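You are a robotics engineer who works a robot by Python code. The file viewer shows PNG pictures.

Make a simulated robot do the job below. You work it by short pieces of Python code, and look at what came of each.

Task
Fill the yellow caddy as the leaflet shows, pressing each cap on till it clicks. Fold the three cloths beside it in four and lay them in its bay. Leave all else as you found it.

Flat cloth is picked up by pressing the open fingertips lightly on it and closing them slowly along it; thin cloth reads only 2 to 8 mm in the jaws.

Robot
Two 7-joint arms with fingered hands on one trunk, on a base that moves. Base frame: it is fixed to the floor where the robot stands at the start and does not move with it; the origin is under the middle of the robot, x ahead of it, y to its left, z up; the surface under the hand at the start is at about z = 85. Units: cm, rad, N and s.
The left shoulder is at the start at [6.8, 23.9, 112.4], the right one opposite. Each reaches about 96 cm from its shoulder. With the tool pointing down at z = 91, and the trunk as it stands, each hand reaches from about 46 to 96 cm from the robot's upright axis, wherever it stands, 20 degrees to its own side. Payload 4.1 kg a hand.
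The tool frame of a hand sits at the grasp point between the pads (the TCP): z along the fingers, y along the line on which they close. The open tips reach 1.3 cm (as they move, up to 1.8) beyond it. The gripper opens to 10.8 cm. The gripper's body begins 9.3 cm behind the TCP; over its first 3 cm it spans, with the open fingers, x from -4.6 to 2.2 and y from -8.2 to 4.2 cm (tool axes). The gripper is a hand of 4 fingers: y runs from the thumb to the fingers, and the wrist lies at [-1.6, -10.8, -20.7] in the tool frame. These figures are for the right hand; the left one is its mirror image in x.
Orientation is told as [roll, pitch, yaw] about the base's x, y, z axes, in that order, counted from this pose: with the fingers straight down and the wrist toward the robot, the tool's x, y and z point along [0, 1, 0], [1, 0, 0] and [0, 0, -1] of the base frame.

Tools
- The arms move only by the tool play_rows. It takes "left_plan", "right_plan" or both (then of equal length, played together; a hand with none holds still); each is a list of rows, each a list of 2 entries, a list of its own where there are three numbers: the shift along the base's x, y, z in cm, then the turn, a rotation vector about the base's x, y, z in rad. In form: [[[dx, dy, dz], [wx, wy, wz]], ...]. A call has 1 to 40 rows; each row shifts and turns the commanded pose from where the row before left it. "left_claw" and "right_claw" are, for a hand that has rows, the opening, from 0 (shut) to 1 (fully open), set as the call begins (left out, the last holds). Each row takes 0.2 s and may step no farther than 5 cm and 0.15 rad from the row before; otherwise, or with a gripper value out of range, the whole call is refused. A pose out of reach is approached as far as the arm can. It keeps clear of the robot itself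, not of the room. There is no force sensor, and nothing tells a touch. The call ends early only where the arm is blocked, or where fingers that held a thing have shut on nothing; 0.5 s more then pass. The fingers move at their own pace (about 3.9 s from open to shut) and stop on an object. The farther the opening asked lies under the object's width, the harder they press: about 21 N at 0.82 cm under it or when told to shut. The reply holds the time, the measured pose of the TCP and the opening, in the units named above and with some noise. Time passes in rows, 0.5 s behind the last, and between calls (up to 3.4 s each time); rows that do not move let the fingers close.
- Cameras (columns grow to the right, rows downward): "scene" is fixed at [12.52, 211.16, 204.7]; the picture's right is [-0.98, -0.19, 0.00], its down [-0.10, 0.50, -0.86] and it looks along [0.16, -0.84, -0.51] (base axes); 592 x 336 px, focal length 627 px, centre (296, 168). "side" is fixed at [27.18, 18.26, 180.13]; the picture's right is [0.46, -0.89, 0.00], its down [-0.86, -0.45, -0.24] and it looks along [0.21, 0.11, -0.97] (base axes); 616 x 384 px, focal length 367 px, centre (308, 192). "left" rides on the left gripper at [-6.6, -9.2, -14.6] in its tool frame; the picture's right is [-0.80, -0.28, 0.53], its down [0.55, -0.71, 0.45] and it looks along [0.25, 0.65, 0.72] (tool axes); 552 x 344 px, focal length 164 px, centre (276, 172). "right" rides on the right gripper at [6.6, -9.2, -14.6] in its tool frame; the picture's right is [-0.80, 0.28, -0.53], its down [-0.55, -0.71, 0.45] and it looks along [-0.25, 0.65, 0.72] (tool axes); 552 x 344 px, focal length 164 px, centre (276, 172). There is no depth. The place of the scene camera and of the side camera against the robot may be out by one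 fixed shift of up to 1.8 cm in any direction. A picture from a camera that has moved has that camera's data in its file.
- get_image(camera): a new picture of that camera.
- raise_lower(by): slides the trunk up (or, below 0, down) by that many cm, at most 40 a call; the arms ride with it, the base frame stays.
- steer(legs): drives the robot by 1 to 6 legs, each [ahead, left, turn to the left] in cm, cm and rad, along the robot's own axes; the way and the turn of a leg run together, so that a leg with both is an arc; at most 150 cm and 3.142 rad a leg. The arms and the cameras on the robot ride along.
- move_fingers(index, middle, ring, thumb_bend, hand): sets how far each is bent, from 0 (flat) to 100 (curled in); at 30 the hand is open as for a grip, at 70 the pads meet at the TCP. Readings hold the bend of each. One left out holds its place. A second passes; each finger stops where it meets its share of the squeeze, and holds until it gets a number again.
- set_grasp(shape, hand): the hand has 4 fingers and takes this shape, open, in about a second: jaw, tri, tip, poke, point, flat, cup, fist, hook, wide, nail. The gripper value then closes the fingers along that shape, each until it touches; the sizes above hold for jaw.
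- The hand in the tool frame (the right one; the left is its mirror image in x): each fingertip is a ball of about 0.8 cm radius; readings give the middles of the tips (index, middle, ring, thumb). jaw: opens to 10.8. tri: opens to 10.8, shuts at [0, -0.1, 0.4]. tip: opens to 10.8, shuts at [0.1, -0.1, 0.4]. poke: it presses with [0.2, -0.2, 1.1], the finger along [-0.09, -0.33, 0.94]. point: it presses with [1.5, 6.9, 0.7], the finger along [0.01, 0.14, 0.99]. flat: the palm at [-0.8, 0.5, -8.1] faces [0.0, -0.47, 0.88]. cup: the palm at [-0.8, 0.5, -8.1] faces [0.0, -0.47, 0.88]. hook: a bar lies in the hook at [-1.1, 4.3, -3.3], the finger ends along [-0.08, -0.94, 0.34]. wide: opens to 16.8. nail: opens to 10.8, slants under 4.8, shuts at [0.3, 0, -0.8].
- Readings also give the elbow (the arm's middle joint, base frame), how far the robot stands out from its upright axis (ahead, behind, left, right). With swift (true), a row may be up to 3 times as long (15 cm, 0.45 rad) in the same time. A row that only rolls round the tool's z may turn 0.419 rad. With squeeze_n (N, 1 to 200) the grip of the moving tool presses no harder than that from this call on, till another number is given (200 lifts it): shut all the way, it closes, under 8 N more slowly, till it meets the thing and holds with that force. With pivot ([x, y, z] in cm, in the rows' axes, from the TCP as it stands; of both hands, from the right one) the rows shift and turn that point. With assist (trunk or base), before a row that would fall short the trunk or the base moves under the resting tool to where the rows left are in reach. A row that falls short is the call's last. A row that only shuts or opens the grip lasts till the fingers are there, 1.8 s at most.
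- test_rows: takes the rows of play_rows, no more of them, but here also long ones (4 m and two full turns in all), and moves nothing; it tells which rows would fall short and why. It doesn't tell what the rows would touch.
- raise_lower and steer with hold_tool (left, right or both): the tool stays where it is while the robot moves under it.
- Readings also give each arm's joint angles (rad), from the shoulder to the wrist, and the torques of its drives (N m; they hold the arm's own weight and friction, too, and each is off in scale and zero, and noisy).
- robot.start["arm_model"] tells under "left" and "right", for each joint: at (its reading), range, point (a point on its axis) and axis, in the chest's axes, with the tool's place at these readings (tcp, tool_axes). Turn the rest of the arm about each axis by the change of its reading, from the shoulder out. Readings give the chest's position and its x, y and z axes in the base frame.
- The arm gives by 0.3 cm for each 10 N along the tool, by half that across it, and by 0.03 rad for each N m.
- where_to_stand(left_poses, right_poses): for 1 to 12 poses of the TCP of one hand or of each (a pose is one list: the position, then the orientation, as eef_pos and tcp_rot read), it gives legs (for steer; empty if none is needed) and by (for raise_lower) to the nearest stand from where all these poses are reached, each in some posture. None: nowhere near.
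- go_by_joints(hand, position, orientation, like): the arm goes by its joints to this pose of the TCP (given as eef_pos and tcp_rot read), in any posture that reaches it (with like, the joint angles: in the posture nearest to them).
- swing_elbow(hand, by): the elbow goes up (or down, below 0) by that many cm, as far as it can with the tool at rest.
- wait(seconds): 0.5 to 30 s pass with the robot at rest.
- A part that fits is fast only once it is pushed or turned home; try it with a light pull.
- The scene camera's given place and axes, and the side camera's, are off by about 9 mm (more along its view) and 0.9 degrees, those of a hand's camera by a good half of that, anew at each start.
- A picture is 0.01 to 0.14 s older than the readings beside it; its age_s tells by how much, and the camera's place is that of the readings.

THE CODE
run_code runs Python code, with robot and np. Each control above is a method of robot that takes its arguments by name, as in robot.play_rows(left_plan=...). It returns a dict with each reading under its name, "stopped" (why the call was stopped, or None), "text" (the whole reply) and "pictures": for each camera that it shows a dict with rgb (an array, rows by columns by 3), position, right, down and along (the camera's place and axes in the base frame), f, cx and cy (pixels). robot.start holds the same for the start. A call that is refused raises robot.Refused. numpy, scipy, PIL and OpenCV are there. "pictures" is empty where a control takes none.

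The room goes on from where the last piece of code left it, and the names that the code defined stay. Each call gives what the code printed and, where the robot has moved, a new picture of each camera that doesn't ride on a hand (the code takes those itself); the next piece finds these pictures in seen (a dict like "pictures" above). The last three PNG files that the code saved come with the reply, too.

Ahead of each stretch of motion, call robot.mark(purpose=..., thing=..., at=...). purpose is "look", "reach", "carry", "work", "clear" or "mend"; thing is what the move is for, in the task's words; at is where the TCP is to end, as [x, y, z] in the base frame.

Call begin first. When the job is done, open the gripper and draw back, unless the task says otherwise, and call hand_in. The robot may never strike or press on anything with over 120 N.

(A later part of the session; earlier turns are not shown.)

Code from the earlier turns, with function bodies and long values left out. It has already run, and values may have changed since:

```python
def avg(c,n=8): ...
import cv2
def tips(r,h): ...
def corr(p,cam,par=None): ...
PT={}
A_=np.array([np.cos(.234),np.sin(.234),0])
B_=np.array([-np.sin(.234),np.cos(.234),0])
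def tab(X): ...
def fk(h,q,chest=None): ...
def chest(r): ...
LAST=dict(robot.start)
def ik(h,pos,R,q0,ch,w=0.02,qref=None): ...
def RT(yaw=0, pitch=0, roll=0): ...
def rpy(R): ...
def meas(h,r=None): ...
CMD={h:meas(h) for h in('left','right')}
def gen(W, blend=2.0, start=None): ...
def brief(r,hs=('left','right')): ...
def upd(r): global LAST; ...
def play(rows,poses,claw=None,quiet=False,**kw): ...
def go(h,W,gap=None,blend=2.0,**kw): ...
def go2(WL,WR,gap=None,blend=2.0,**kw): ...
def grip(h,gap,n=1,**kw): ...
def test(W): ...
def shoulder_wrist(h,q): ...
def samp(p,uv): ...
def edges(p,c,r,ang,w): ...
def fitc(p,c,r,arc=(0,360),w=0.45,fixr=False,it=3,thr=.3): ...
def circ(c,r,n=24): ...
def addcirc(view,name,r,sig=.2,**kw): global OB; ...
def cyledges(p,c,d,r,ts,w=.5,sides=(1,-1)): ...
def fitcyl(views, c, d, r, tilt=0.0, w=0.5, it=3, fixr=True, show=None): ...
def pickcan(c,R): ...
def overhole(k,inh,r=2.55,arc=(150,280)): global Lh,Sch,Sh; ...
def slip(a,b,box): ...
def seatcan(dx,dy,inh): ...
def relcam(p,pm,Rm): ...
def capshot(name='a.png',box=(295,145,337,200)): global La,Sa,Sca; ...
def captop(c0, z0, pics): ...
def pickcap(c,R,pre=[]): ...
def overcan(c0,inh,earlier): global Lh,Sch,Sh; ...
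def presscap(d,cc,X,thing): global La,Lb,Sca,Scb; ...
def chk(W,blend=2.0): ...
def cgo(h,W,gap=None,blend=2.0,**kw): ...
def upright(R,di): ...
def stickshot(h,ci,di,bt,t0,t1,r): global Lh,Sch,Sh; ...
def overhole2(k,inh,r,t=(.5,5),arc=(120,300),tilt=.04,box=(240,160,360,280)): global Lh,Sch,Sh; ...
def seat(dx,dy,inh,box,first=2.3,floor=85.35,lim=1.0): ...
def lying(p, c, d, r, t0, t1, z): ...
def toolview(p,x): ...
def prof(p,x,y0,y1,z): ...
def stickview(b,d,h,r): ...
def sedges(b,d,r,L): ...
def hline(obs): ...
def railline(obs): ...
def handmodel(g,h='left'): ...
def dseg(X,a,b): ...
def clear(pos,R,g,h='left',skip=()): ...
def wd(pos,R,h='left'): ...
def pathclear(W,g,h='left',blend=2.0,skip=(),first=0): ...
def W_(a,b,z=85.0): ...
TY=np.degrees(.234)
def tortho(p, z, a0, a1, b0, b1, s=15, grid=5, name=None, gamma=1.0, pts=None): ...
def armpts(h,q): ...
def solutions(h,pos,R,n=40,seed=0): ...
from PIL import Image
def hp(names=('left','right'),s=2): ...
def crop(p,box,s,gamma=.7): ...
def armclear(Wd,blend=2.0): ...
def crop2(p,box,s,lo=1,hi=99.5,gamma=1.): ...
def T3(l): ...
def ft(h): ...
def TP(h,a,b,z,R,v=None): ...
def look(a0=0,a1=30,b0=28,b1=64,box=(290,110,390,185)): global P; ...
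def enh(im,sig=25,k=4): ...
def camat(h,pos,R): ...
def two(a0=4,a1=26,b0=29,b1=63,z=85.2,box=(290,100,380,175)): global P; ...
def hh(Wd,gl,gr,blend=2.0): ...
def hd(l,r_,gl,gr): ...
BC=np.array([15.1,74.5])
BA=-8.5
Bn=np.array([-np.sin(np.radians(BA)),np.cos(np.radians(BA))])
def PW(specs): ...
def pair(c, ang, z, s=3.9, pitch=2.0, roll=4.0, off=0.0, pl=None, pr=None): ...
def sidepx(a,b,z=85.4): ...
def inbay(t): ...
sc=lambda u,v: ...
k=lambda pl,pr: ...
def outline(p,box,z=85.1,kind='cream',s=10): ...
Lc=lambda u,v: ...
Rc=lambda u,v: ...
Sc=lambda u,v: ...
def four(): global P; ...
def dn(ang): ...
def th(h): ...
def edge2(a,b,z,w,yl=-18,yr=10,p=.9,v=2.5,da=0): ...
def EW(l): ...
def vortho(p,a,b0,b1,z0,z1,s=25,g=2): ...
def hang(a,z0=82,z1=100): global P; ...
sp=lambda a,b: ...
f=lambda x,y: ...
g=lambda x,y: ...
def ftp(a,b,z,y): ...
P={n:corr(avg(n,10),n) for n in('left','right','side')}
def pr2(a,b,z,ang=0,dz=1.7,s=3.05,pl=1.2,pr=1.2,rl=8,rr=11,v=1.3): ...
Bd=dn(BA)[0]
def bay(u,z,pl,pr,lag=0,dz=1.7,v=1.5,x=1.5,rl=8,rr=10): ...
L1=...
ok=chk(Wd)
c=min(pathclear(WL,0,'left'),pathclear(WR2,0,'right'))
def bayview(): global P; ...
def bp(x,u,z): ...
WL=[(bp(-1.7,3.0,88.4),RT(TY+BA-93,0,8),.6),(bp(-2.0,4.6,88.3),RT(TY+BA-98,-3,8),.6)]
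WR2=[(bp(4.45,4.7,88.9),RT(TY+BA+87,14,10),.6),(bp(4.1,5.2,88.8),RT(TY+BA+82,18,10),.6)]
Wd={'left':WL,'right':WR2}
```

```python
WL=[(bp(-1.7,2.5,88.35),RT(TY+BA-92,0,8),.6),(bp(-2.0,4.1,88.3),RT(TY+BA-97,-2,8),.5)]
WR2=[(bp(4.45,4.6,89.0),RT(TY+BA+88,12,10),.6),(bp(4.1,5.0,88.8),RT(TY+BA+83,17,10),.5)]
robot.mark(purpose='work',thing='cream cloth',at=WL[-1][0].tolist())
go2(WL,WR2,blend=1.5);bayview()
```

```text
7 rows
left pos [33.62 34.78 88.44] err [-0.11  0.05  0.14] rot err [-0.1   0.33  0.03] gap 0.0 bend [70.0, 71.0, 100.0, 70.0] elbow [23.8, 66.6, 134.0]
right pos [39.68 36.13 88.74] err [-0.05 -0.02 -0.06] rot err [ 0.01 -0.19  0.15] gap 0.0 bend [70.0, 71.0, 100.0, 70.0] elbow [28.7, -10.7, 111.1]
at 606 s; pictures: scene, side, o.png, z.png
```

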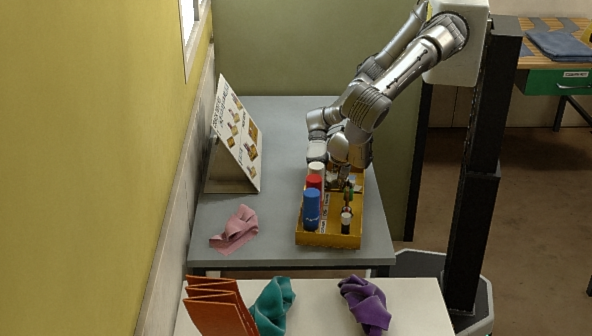

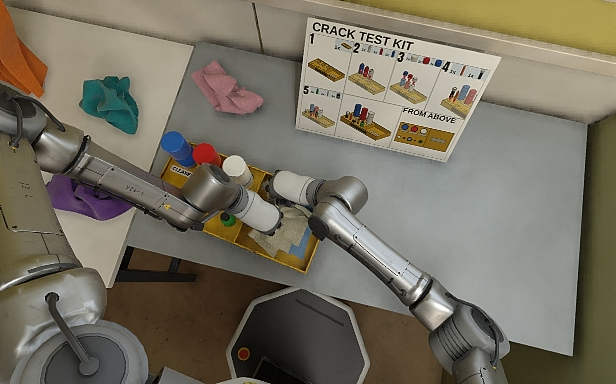

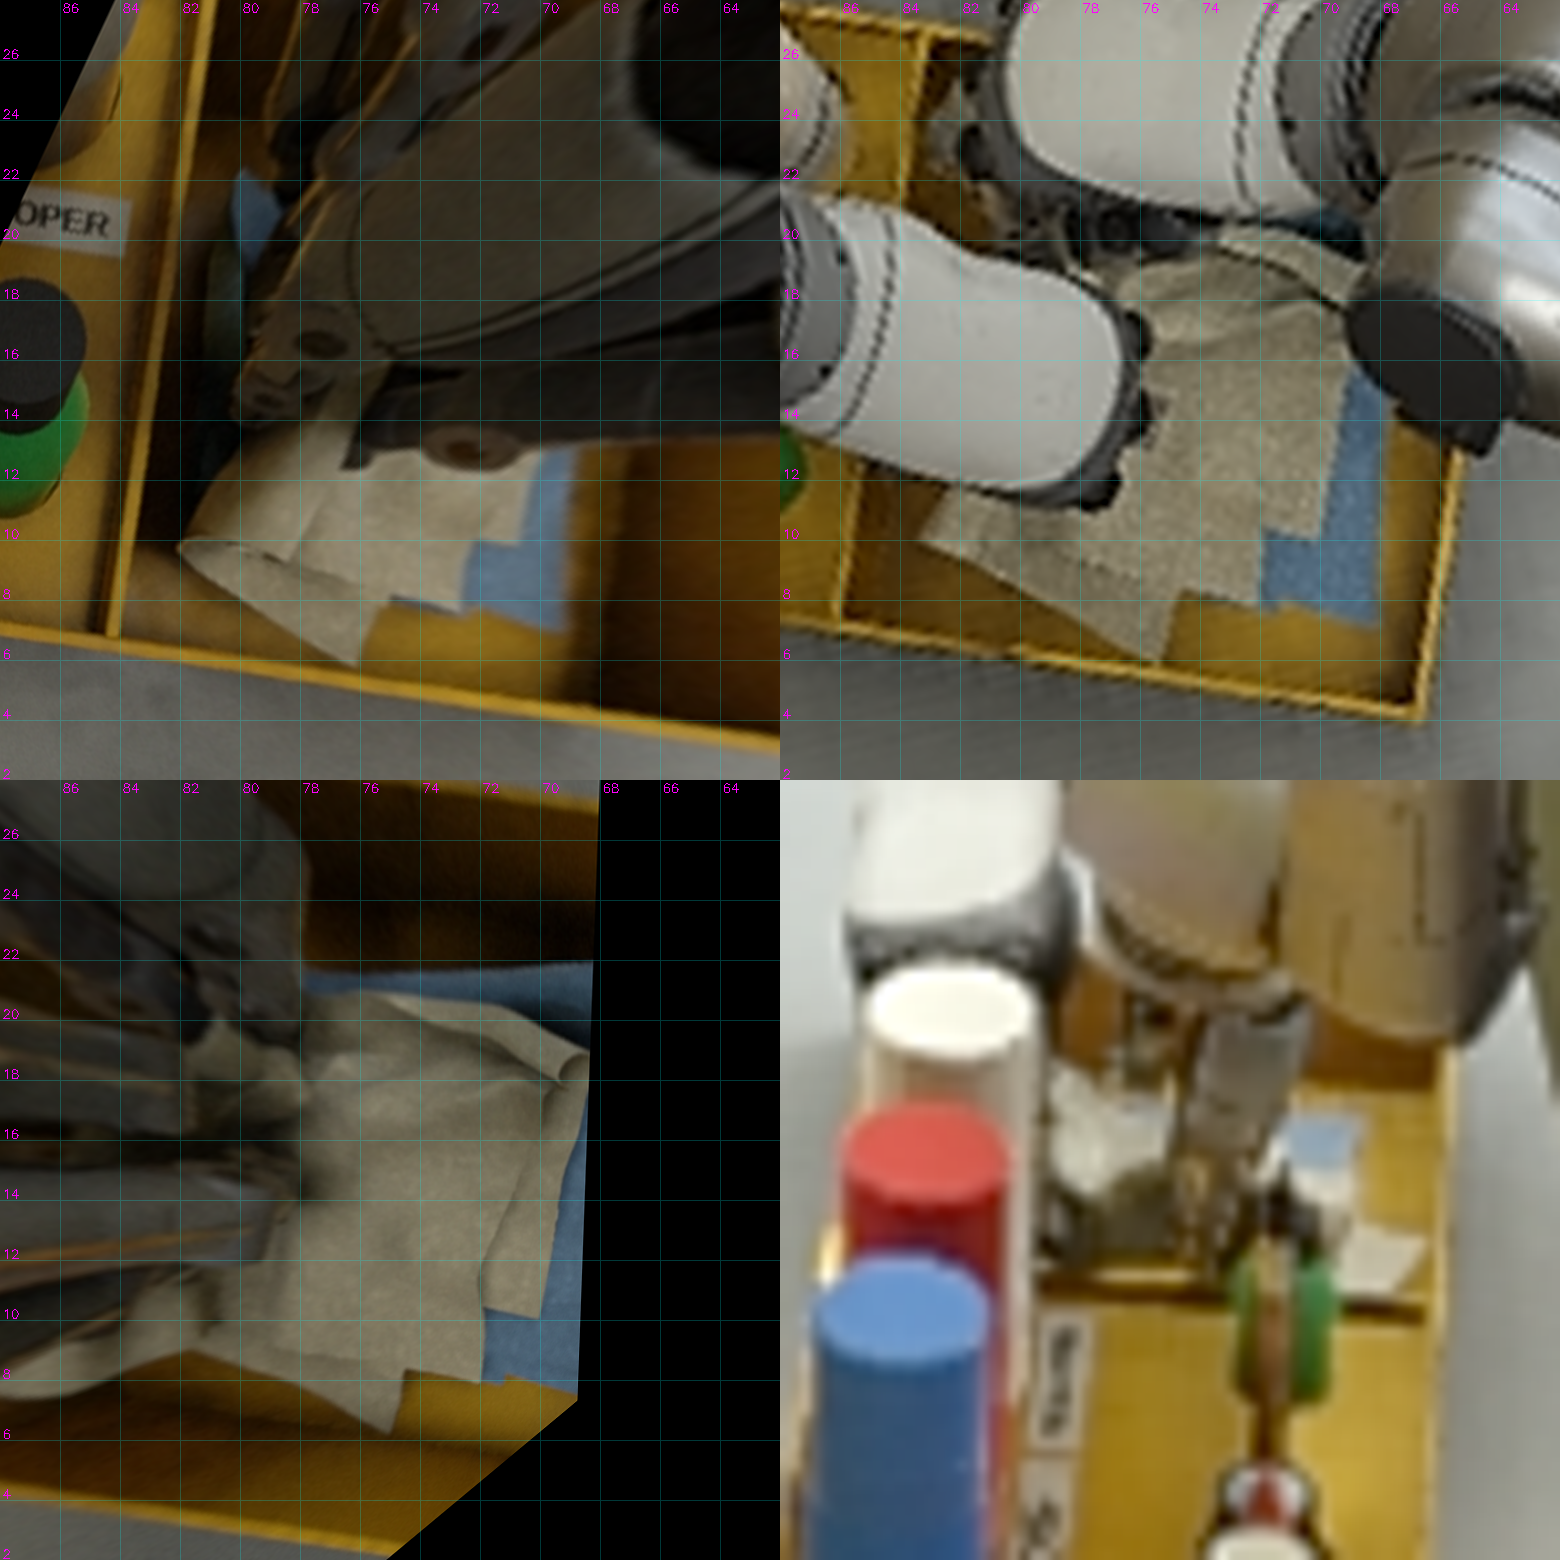

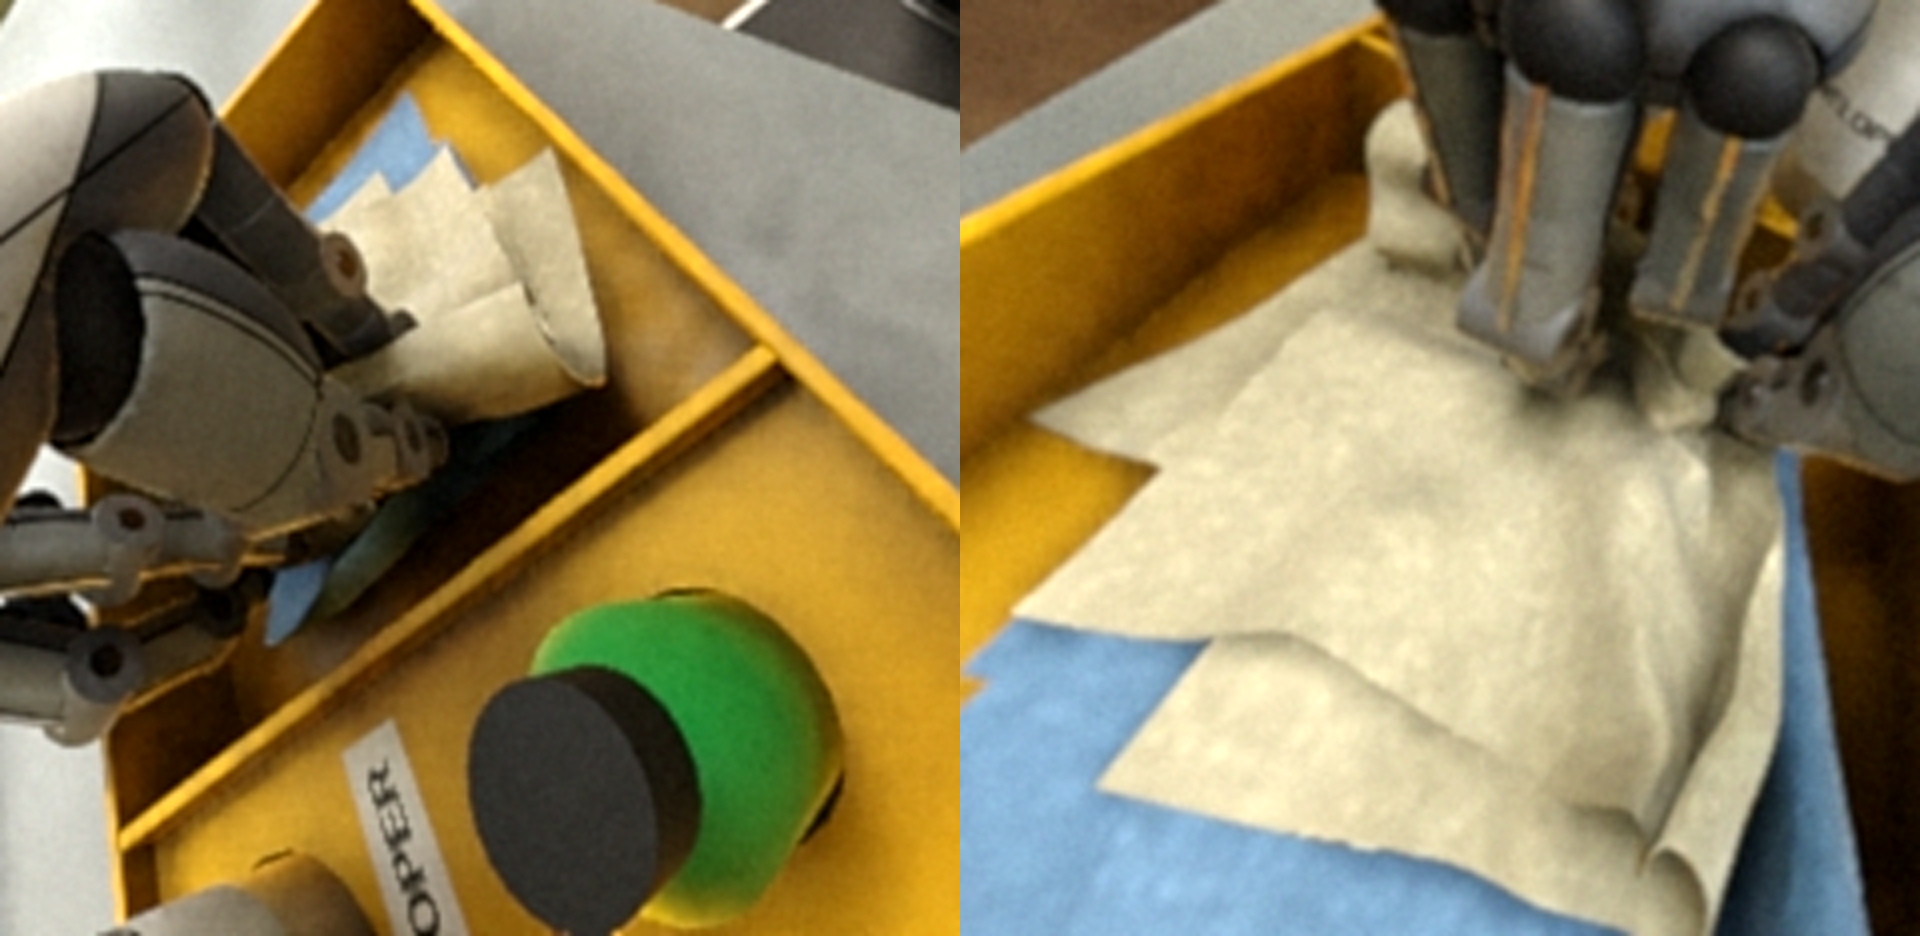

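```python
Rk=RT(TY+BA-90,0,-6)
W1=[(bp(-2.1,4.1,90.5),RT(TY+BA-96,-2,8),1.2),(bp(-3.2,3.4,94.5),RT(TY+BA-93,-1,6),1.4),(bp(-7.2,1.0,94),Rk,1.6)]
Wd={'left':W1,'right':[(None,None,1)]*3};ok=chk(Wd);armclear({'left':W1});hh(Wd,2.2,0);pathclear(W1,2.2,'left')
if ok:
    robot.mark(purpose='mend',thing='cream cloth',at=bp(-7.7,.5,86.6).tolist())
    grip('left',2.2,1)
    go('left',W1)
    r=upd(robot.set_grasp(shape='poke',hand='left'));print(r['left_fingertips'],r['left_bend'])
    bayview()
```

```text
left 10 rows; wrist distance 39.7..44.9 max step 1.55 0.072
right 10 rows; wrist distance 64.1..64.1 max step 0.00 0.000
in reach
left arm clearance (np.float64(3.5), 'hDev', 0) ik err 0.00 end q [ 1.03  1.26 -2.16  2.26  0.29 -0.16  0.46] elbow [ 14. 111. 138.]
hand to hand (1.8, 0)
least clearance ((np.float64(1.79), 'rim'), 0)
1 rows
left pos [33.62 34.78 88.45] err [-0.11  0.05  0.15] rot err [-0.1   0.33  0.03] gap 2.26 bend [62.0, 61.0, 95.0, 61.0] elbow [23.8, 66.6, 134.1]
10 rows
left pos [28.72 31.27 94.23] err [-0.09  0.07  0.23] rot err [-0.29 -0.01  0.01] gap 2.26 bend [62.0, 61.0, 95.0, 61.0] elbow [25.9, 66.2, 138.2]
[[-0.27, 0.4, 0.46], [0.92, -0.4, -4.52], [2.65, -0.63, -5.56], [-0.69, -0.04, -4.15]] [70.0, 90.0, 93.0, 100.0]
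at 612 s; pictures: scene, side, o.png, z.png
```

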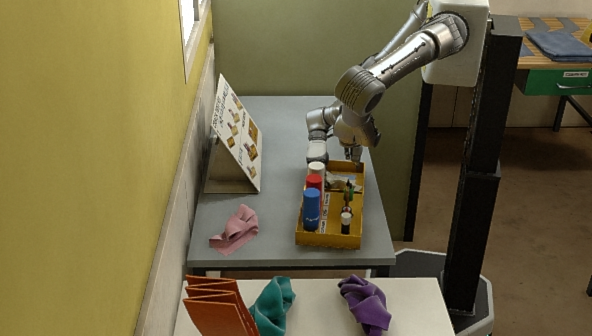

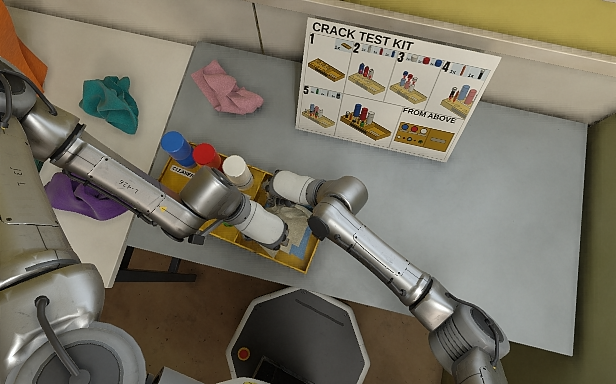

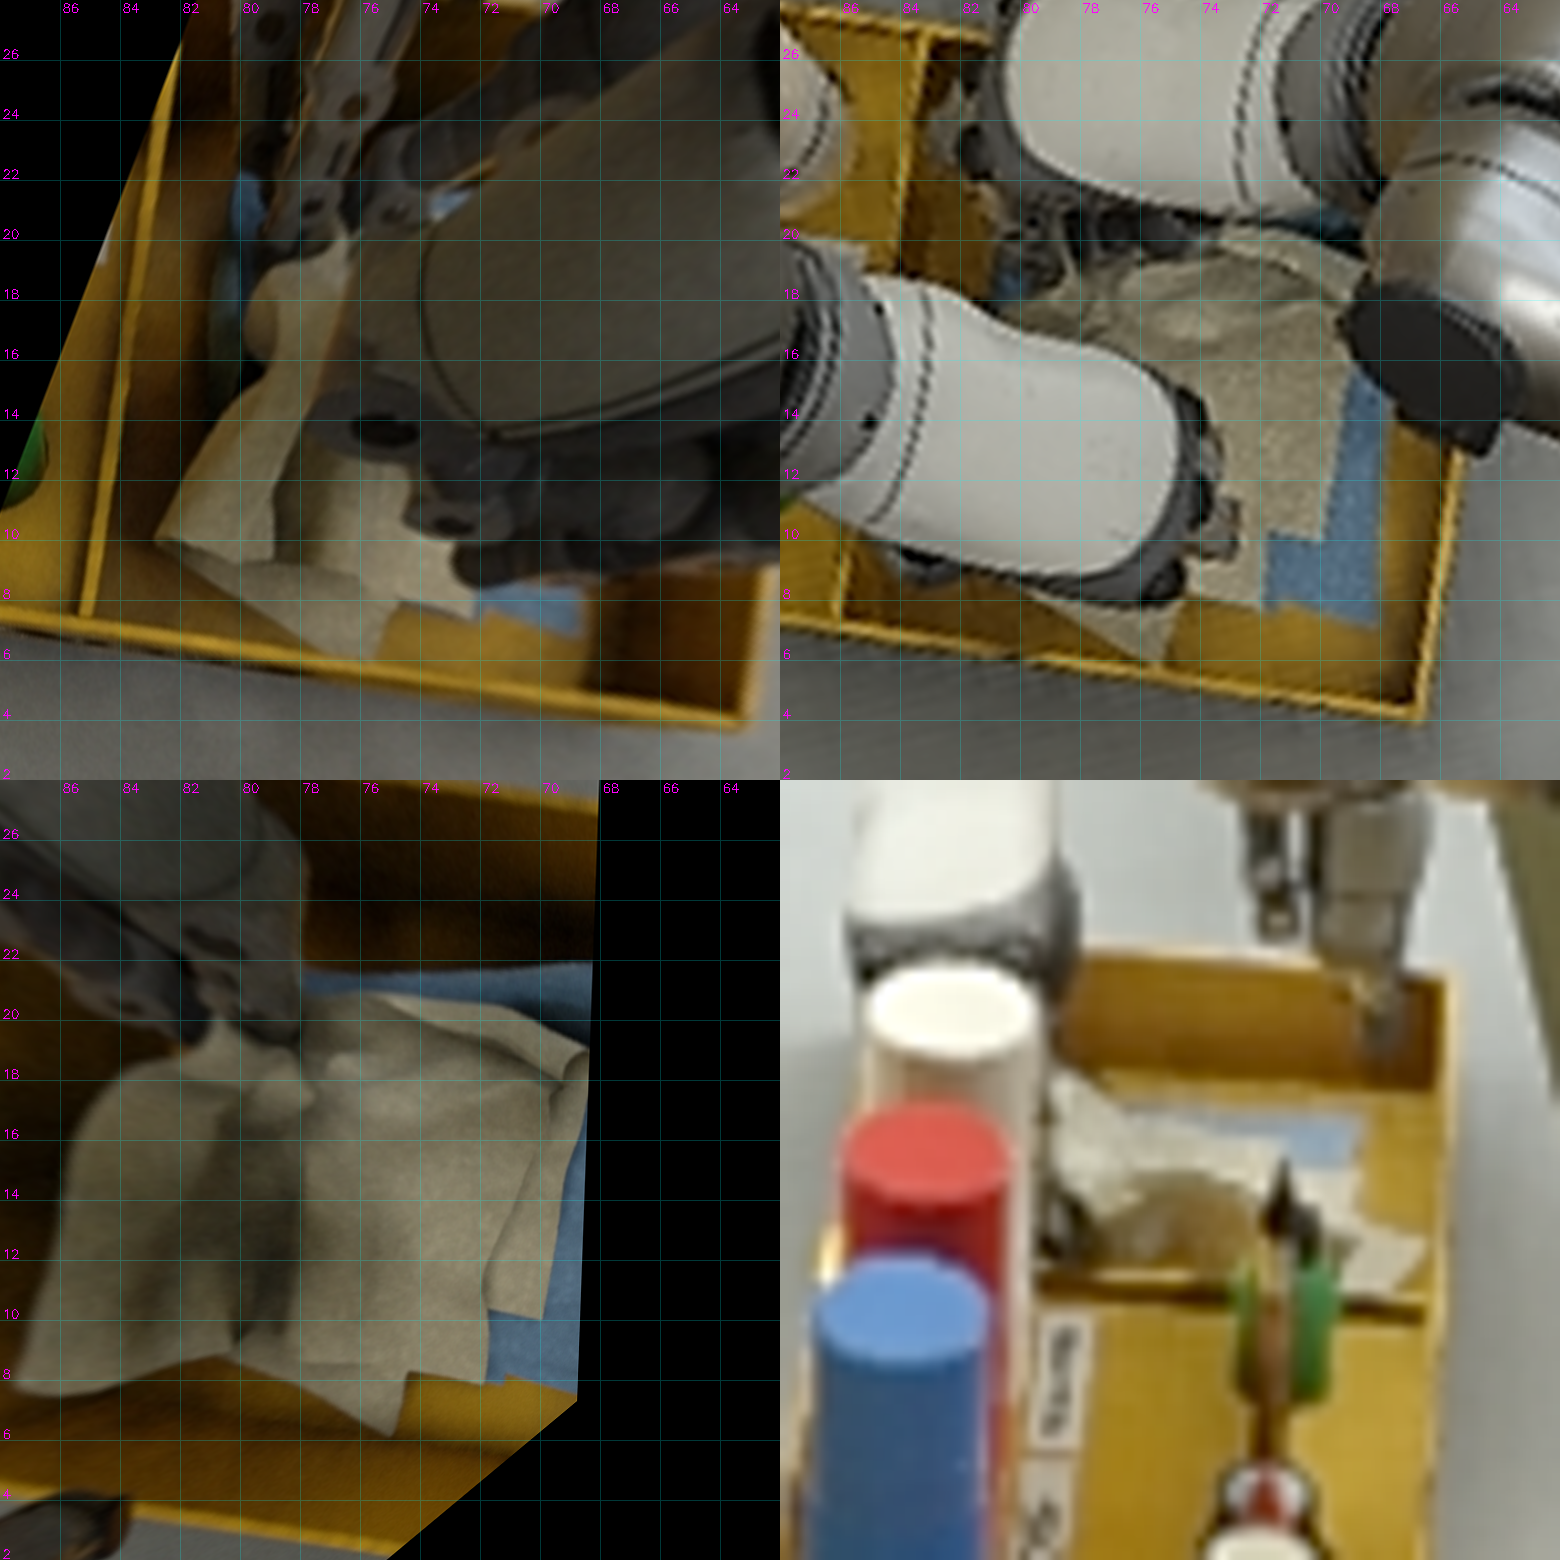

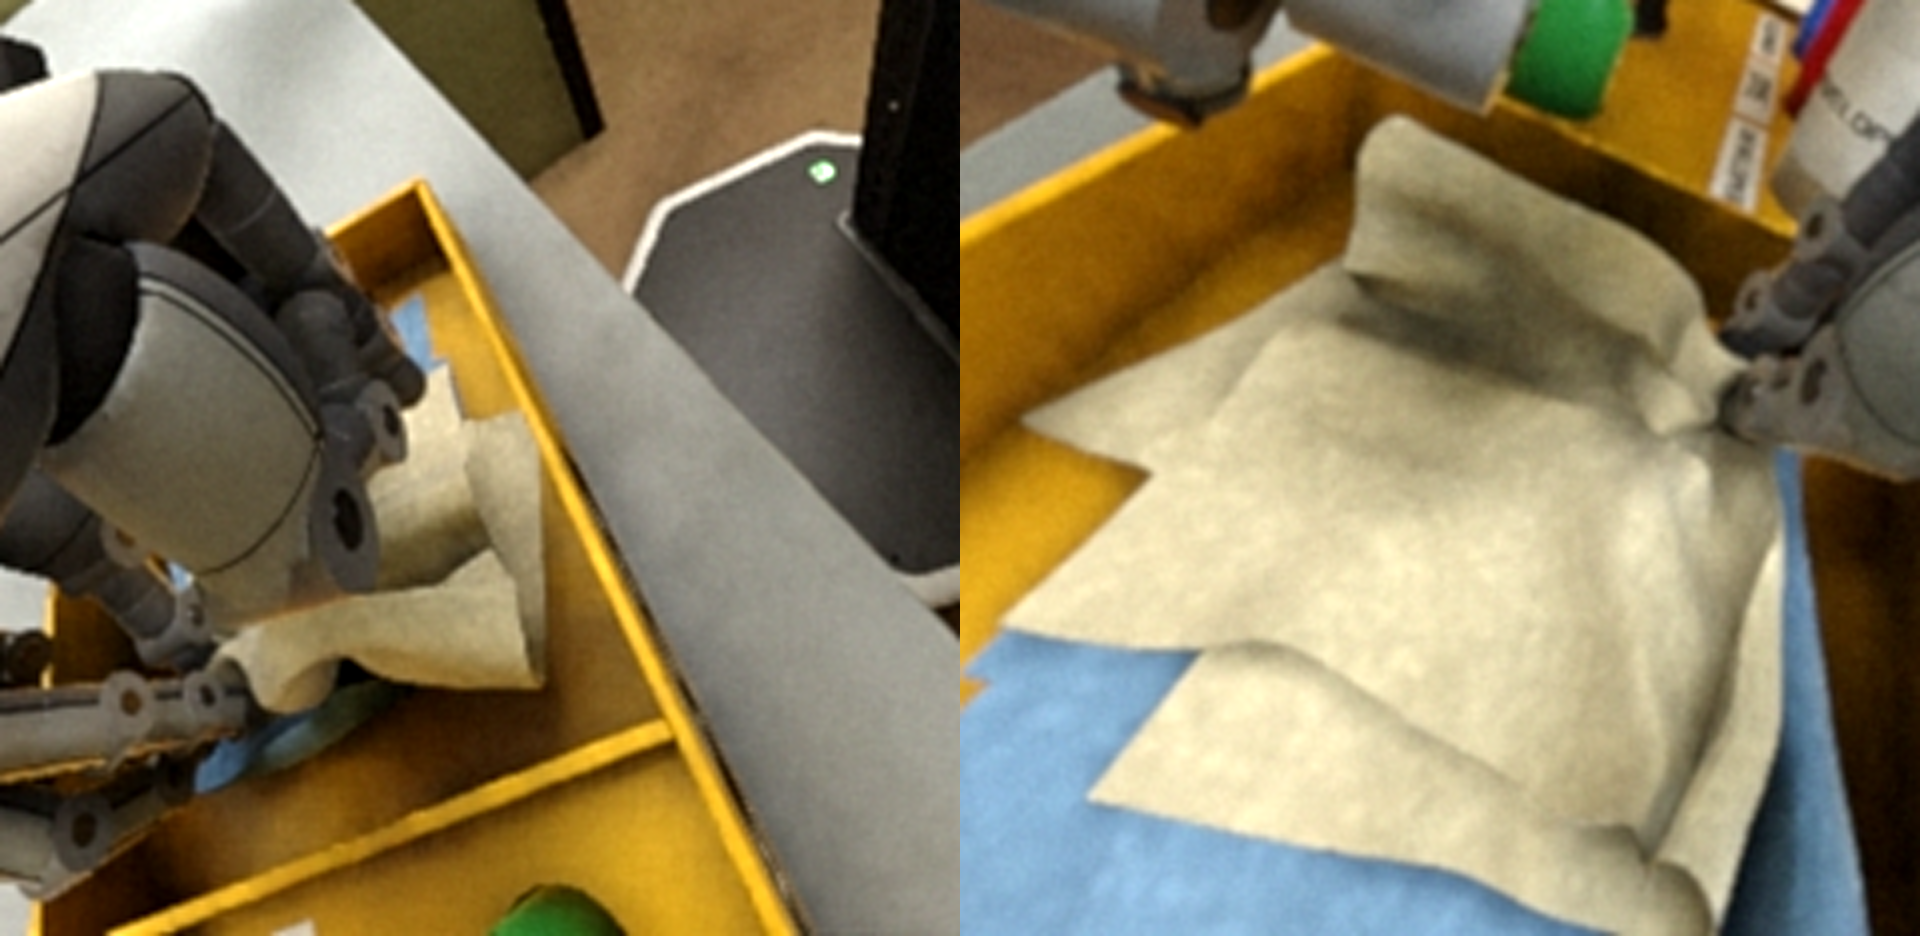

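```python
bayview()
print({k_:LAST[k_] for k_ in LAST if k_ not in('text',)})
```

```text
', 'left_bend': [70.0, 90.0, 93.0, 100.0], 'left_fingertips': [[-0.27, 0.4, 0.46], [0.92, -0.4, -4.52], [2.65, -0.63, -5.56], [-0.69, -0.04, -4.15]], 'left_joint angles': [1.026, 1.276, -2.154, 2.281, 0.286, -0.168, 0.452], 'left_joint torques': [12.08, 8.58, 4.29, 4.04, -0.57, 0.79, 0.15], 'left_elbow': [25.9, 66.2, 138.3], 'right_eef_pos': [39.67, 36.15, 88.75], 'right_tcp_rot': [0.171, -0.297, 1.538], 'right_finger_gap': 0.0, 'right_shape': 'tri', 'right_bend': [70.0, 71.0, 100.0, 70.0], 'right_fingertips': [[1.03, 0.09, 0.41], [-0.81, 0.39, 0.4], [-2.79, -0.41, -7.06], [-0.01, -1.23, 0.39]], 'right_joint angles': [0.644, 0.047, -1.201, 1.412, 1.091, -0.693, -0.41], 'right_joint torques': [16.39, -3.01, 6.6, 7.36, -0.63, 1.0, -0.07], 'right_elbow': [28.7, -10.6, 111.1], 'trunk travel left (down, up)': [-92.1, 1.9], 'robot x, y, heading': [-2.16, 9.52, -0.001], 'stands out': [52.0, 29.0, 65.0, 30.0], 'chest position': [-1.86, 9.98, 141.41], 'chest axes': [[1.0, 0.0, -0.0032], [0.0, 1.0, -0.002], [0.0032, 0.002, 1.0]], 'pictures': {'scene': {'position': array([ 12.52, 211.16, 204.7 ]), 'right': array([-0.98, -0.19,  0.  ]), 'down': array([-0.1 ,  0.5 , -0.86]), 'along': array([ 0.16, -0.84, -0.51]), 'f': 627.0, 'cx': 296.0, 'cy': 168.0, 'age_s': 0.072, 'rgb': array([[[153, 137,  69],
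        [152, 136,  69],
        [152, 136,  67],
        ...,
        [171, 158, 131],
        [174, 161, 134],
        [175, 162, 133]],

       [[152, 136,  69],
        [152, 136,  68],
        [151, 135,  67],
        ...,
        [170, 158, 131],
        [172, 159, 132],
        [175, 160, 132]],

       [[153, 136,  68],
        [153, 137,  69],
        [153, 137,  69],
        ...,
        [170, 157, 130],
        [171, 157, 130],
        [174, 158, 131]],

       ...,

       [[140, 124,  59],
        [138, 122,  56],
        [137, 123,  57],
        ...,
        [ 98,  81,  55],
        [ 96,  80,  53],
        [ 94,  77,  49]],

       [[139, 123,  58],
        [137, 122,  56],
        [137, 122,  56],
        ...,
        [100,  83,  55],
        [ 98,  82,  54],
        [ 96,  79,  51]],

       [[138, 124,  59],
        [138, 124,  57],
        [138, 121,  56],
        ...,
        [ 97,  79,  52],
        [ 98,  79,  53],
        [ 96,  80,  51]]], shape=(336, 592, 3), dtype=uint8)}, 'right': {'position': array([ 49.44,   7.53, 127.42]), 'right': array([ 0.28, -0.8 ,  0.53]), 'down': array([-0.71, -0.55, -0.45]), 'along': array([ 0.65, -0.25, -0.72]), 'f': 164.2, 'cx': 276.0, 'cy': 172.0, 'age_s': 0.022, 'rgb': array([[[ 91,  87,  72],
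        [ 84,  77,  67],
        [ 92,  82,  70],
        ...,
        [218, 221, 226],
        [221, 225, 227],
        [219, 224, 227]],

       [[ 65,  64,  52],
        [ 77,  73,  62],
        [ 89,  82,  70],
        ...,
        [219, 220, 225],
        [218, 221, 225],
        [218, 225, 228]],

       [[ 57,  53,  42],
        [ 73,  68,  58],
        [ 88,  82,  71],
        ...,
        [218, 221, 226],
        [218, 222, 227],
        [219, 225, 231]],

       ...,

       [[ 78,  82,  80],
        [ 74,  77,  74],
        [ 74,  76,  73],
        ...,
        [ 32,  30,  23],
        [ 33,  29,  24],
        [ 37,  32,  26]],

       [[ 77,  79,  77],
        [ 75,  76,  73],
        [ 76,  78,  72],
        ...,
        [ 32,  29,  21],
        [ 35,  30,  23],
        [ 36,  31,  25]],

       [[ 80,  82,  81],
        [ 76,  76,  72],
        [ 77,  75,  67],
        ...,
        [ 33,  29,  19],
        [ 30,  27,  20],
        [ 34,  31,  22]]], shape=(344, 552, 3), dtype=uint8)}, 'left': {'position': array([ 33.09,  43.95, 126.73]), 'right': array([-0.28, -0.8 , -0.54]), 'down': array([-0.7 ,  0.55, -0.45]), 'along': array([ 0.65,  0.25, -0.72]), 'f': 164.2, 'cx': 276.0, 'cy': 172.0, 'age_s': 0.047, 'rgb': array([[[148, 131,  68],
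        [151, 132,  65],
        [152, 135,  67],
        ...,
        [159, 154, 126],
        [157, 152, 128],
        [165, 158, 134]],

       [[149, 135,  71],
        [152, 135,  71],
        [151, 134,  68],
        ...,
        [170, 162, 137],
        [167, 161, 137],
        [163, 157, 133]],

       [[159, 140,  77],
        [156, 137,  74],
        [154, 137,  73],
        ...,
        [169, 159, 135],
        [170, 159, 134],
        [161, 151, 127]],

       ...,

       [[ 45,  44,  39],
        [ 41,  43,  36],
        [ 41,  41,  35],
        ...,
        [119, 117, 112],
        [116, 114, 110],
        [114, 113, 107]],

       [[ 43,  41,  34],
        [ 41,  42,  34],
        [ 42,  42,  36],
        ...,
        [119, 116, 112],
        [115, 113, 107],
        [115, 113, 107]],

       [[ 42,  43,  35],
        [ 43,  44,  36],
        [ 43,  42,  37],
        ...,
        [121, 116, 115],
        [122, 119, 113],
        [114, 112, 106]]], shape=(344, 552, 3), dtype=uint8)}, 'side': {'position': array([ 27.18,  18.26, 180.13]), 'right': array([ 0.46, -0.89,  0.  ]), 'down': array([-0.86, -0.45, -0.24]), 'along': array([ 0.21,  0.11, -0.97]), 'f': 366.7, 'cx': 308.0, 'cy': 192.0, 'age_s': 0.039, 'rgb': array([[[141,  68,  19],
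        [135,  74,  31],
        [ 97,  58,  27],
        ...,
        [182, 167, 141],
        [182, 168, 142],
        [182, 169, 143]],

       [[151,  77,  26],
        [144,  77,  32],
        [125,  76,  40],
        ...,
        [192, 177, 146],
        [191, 177, 148],
        [189, 175, 147]],

       [[147,  73,  21],
        [144,  72,  24],
        [141,  80,  37],
        ...,
        [140, 125,  79],
        [147, 132,  90],
        [180, 166, 125]],

       ...,

       [[ 72,  55,  35],
        [ 71,  53,  33],
        [ 71,  54,  33],
        ...,
        [ 82,  81,  54],
        [ 82,  80,  55],
        [ 83,  82,  56]],

       [[ 73,  55,  35],
        [ 72,  53,  33],
        [ 71,  53,  32],
        ...,
        [ 82,  80,  54],
        [ 80,  78,  53],
        [ 79,  76,  53]],

       [[ 74,  56,  36],
        [ 74,  55,  35],
        [ 71,  53,  33],
        ...,
        [ 81,  78,  53],
        [ 93,  90,  65],
        [131, 126, 105]]], shape=(384, 616, 3), dtype=uint8)}}, 'arm_model': {'left': {'at': [-0.11222, 1.4591, 0.85748, 2.27224, 1.58685, -1.68651, 0.59394], 'range': [[-1.15192, 2.96706], [-0.40143, 2.56563], [-2.56563, 2.56563], [0.03491, 2.51327], [-2.86234, 2.86234], [-2.00713, 2.00713], [-3.00197, 3.00197]], 'point': [[6.64, 16.36, 0.08], [6.4, 23.71, 0.11], [5.89, 35.12, -1.13], [6.98, 62.07, -1.86], [14.51, 58.77, 5.48], [30.51, 51.58, 20.94], [33.85, 51.6, 16.57]], 'axis': [[0.0009, -0.9548, -0.2973], [0.994, 0.0333, -0.1038], [0.0445, -0.9932, 0.1074], [0.6865, -0.0477, -0.7256], [-0.5831, 0.56, -0.5886], [-0.4453, -0.8263, -0.3449], [-0.6076, -0.0041, 0.7942]], 'slides': [False, False, False, False, False, False, False], 'tcp': [41.48, 50.07, 0.32], 'tool_axes': [[0.001, 1.0, 0.0058], [1.0, -0.001, 0.0073], [0.0073, 0.0058, -1.0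]]}, 'right': {'at': [1.81741, 0.74368, -1.11073, 1.66278, -1.82753, 1.64131, -1.86035], 'range': [[-1.15192, 2.96706], [-0.40143, 2.56563], [-2.56563, 2.56563], [0.03491, 2.51327], [-2.86234, 2.86234], [-2.00713, 2.00713], [-3.00197, 3.00197]], 'point': [[6.64, -16.78, 0.02], [8.74, -23.34, 2.6], [18.79, -27.31, 6.5], [43.07, -33.65, 16.44], [47.82, -24.37, 20.03], [46.94, -1.06, 21.46], [50.27, -1.04, 17.09]], 'axis': [[-0.0009, -0.9559, 0.2937], [0.2471, -0.2848, -0.9262], [0.8748, -0.3456, 0.3396], [-0.4065, -0.1417, 0.9026], [0.1823, 0.9555, 0.2321], [-0.7627, 0.2864, -0.5799], [0.6061, 0.0038, -0.7954]], 'slides': [False, False, False, False, False, False, False], 'tcp': [57.87, 0.65, 0.83], 'tool_axes': [[-0.0016, 1.0, 0.0036], [1.0, 0.0016, 0.0054], [0.0054, 0.0036, -1.0]]}}, "left joints allow a turn about the tool's z of": [0.349, -2.618], 'left hand out of reach, approached as far as the arm can': 'row 10 (row 10: joint 3 at its end (1 is at the shoulder); short by 0.8 cm and 0.0 rad)', "right joints allow a turn about the tool's z of": [0.524, -1.047]}
at 612 s; pictures: o.png, z.png
```

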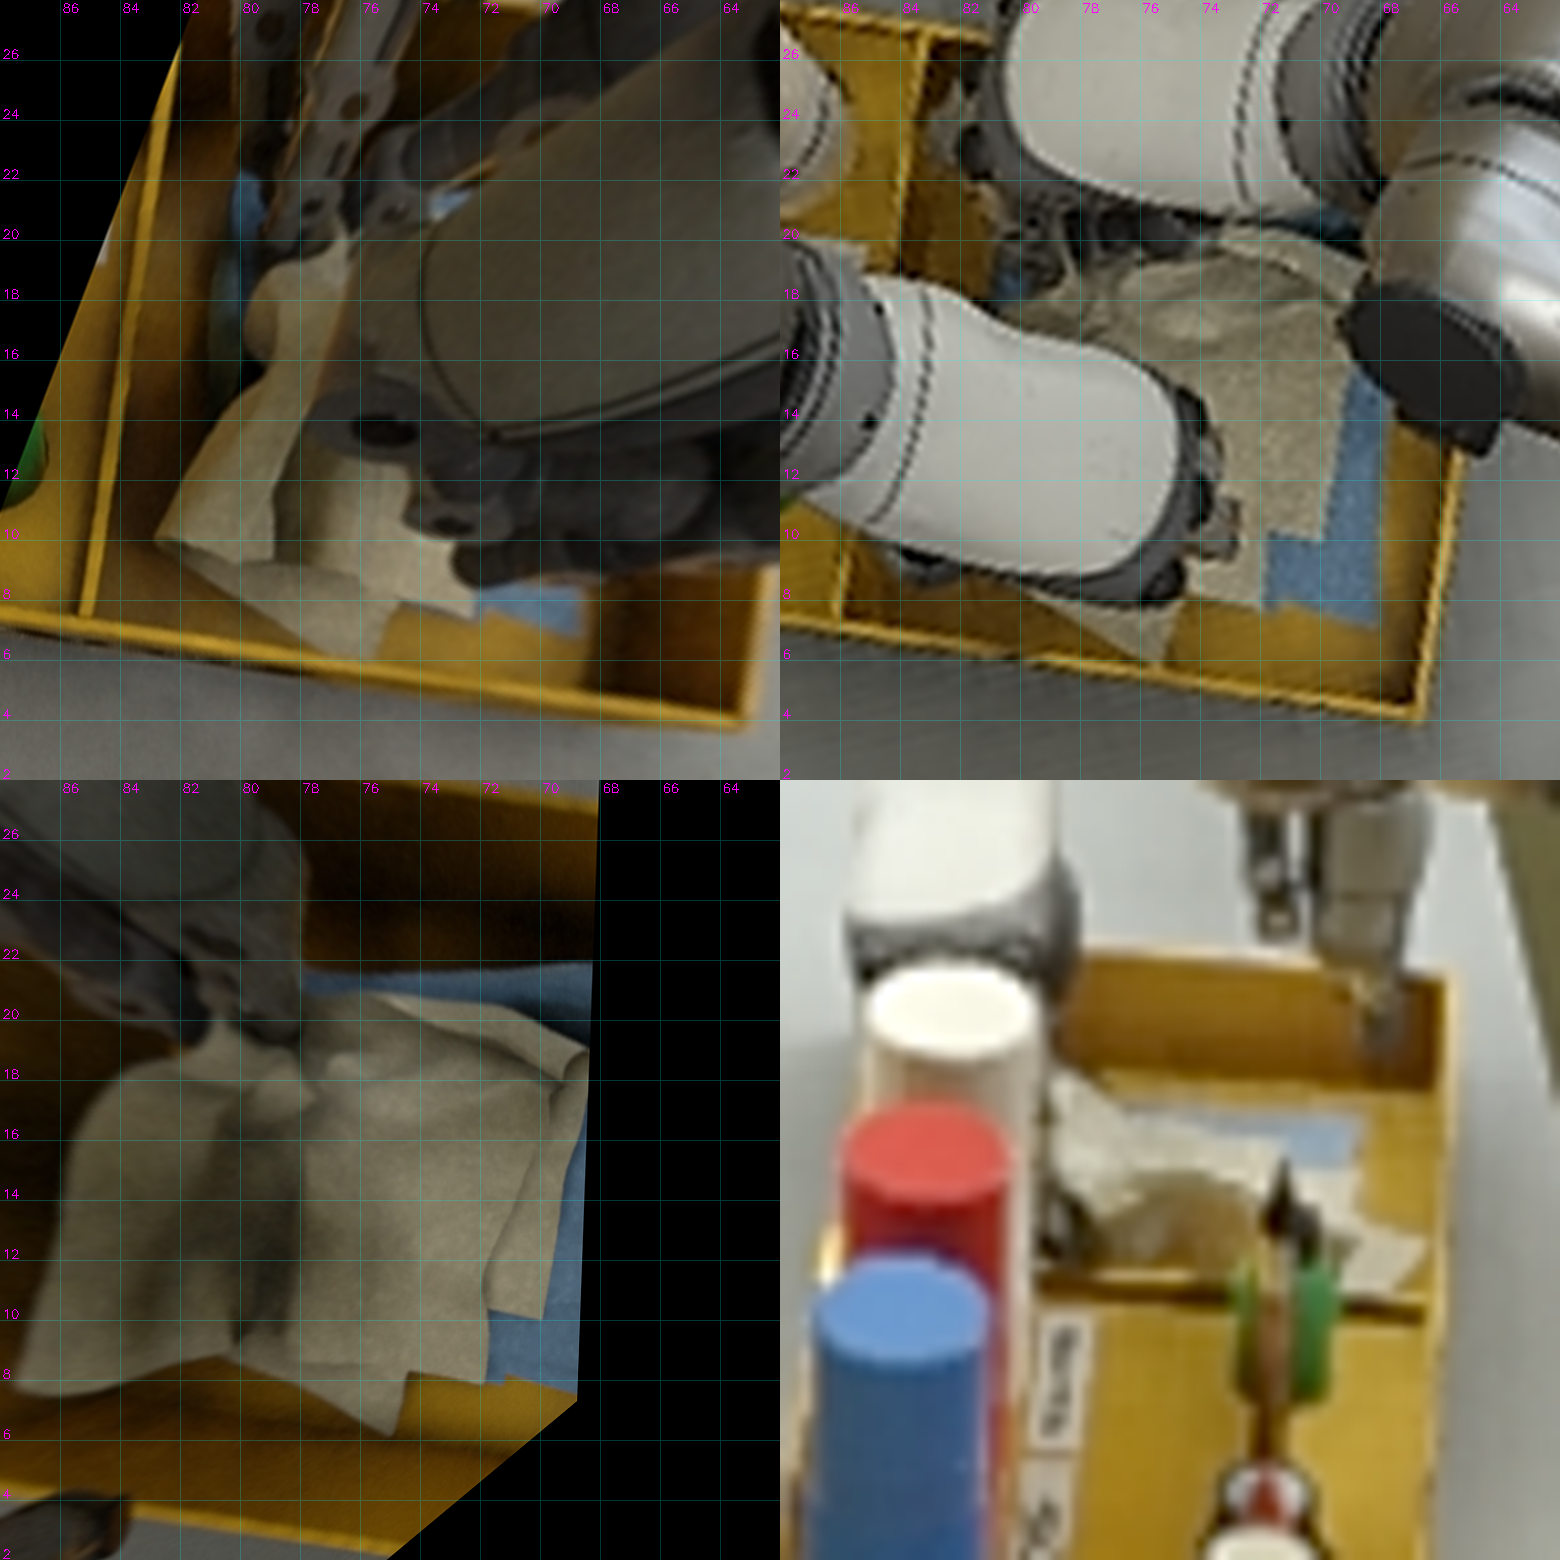

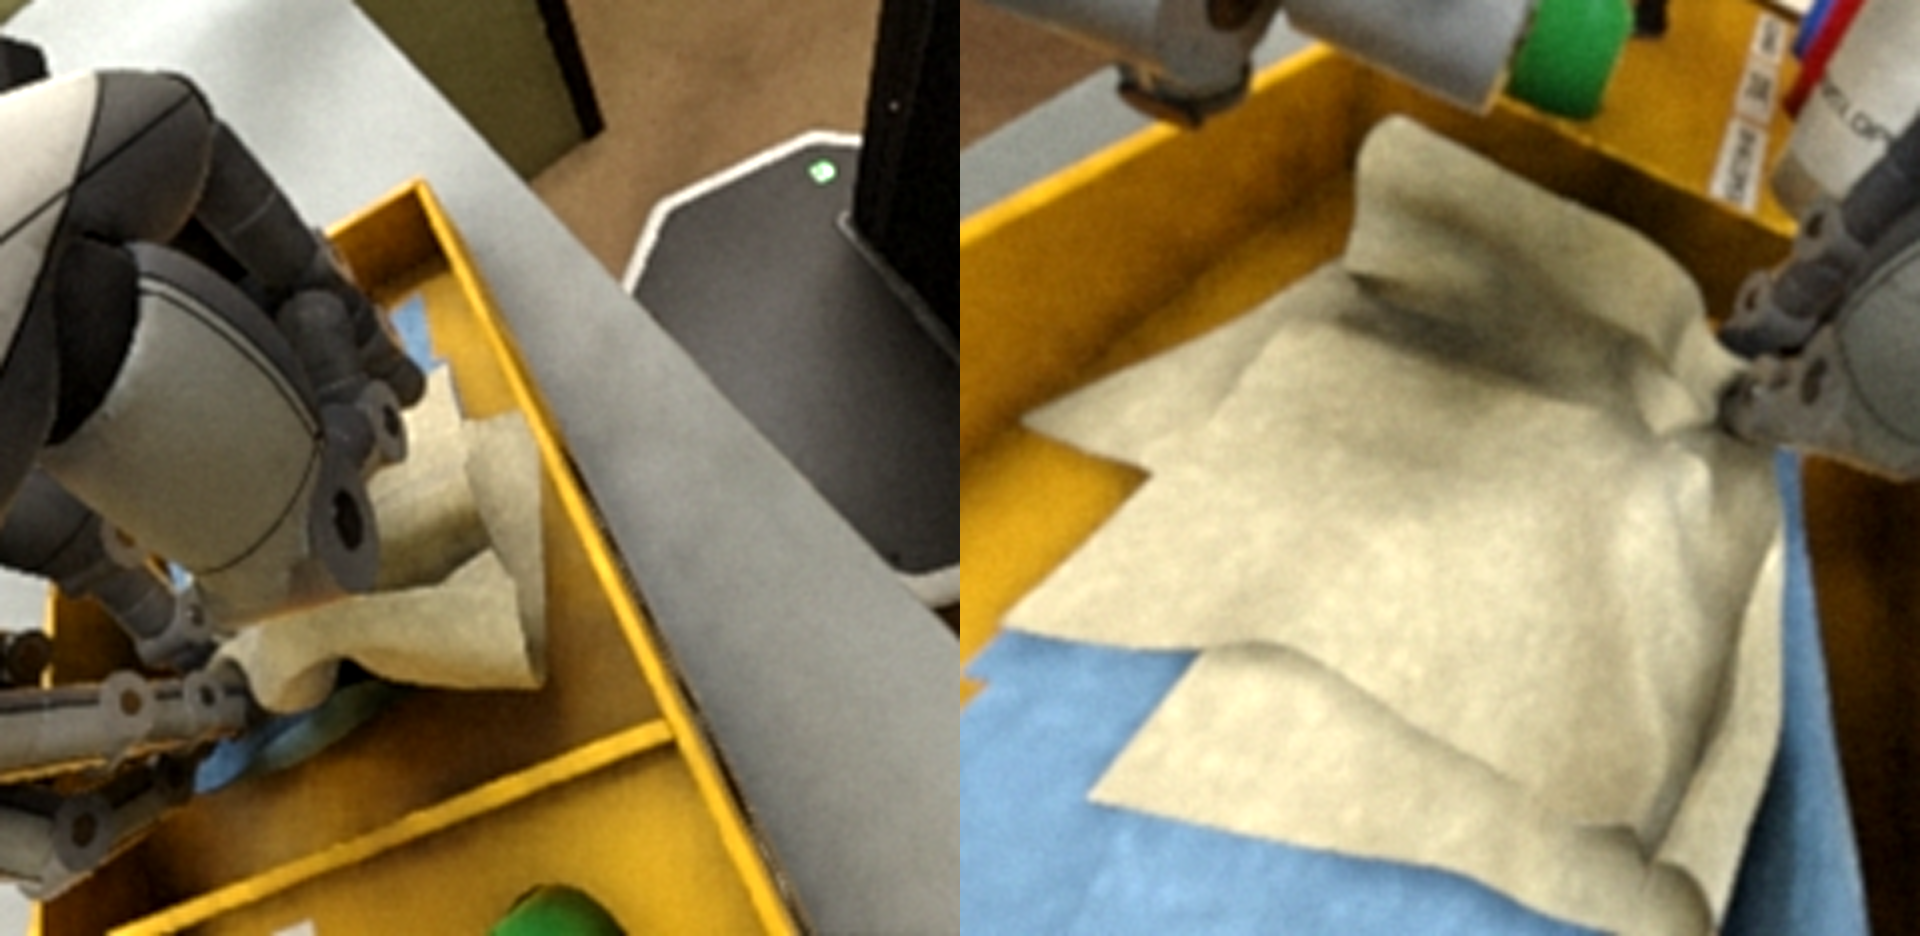

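```python
Rk=RT(TY+BA-90,0,-6)
fb=np.array(LAST['left_fingertips'][0])
print(inbay(tab(tips(LAST,'left')[0])) if callable(tips) else '')
kp=lambda x,u,z: bp(x,u,z)-Rk@fb
W=[(kp(-7.7,0.7,88.0),Rk,2.5),(kp(-7.85,0.6,86.15),Rk,.8)]
chk({'left':W},blend=.5)
robot.mark(purpose='mend',thing='cream cloth',at=kp(-7.85,-2,86.15).tolist())
r=go('left',W,blend=.5)
print(r['stopped'],inbay(tab(meas('left')[0]+meas('left')[1]@np.array(LAST['left_fingertips'][0]))),LAST['left_bend'])
bayview()
```

```text
[-7.6, 0.7, 93.8]
left 6 rows; wrist distance 39.9..45.2 max step 2.07 0.000
in reach
6 rows
left pos [28.42 31.18 86.73] err [-0.06  0.01  0.15] rot err [-0.28 -0.12  0.01] gap 0.0 bend [71.0, 93.0, 95.0, 100.0] elbow [25.3, 65.1, 131.6]
None [-7.8, 0.9, 86.4] [71.0, 93.0, 95.0, 100.0]
at 613 s; pictures: scene, side, o.png, z.png
```

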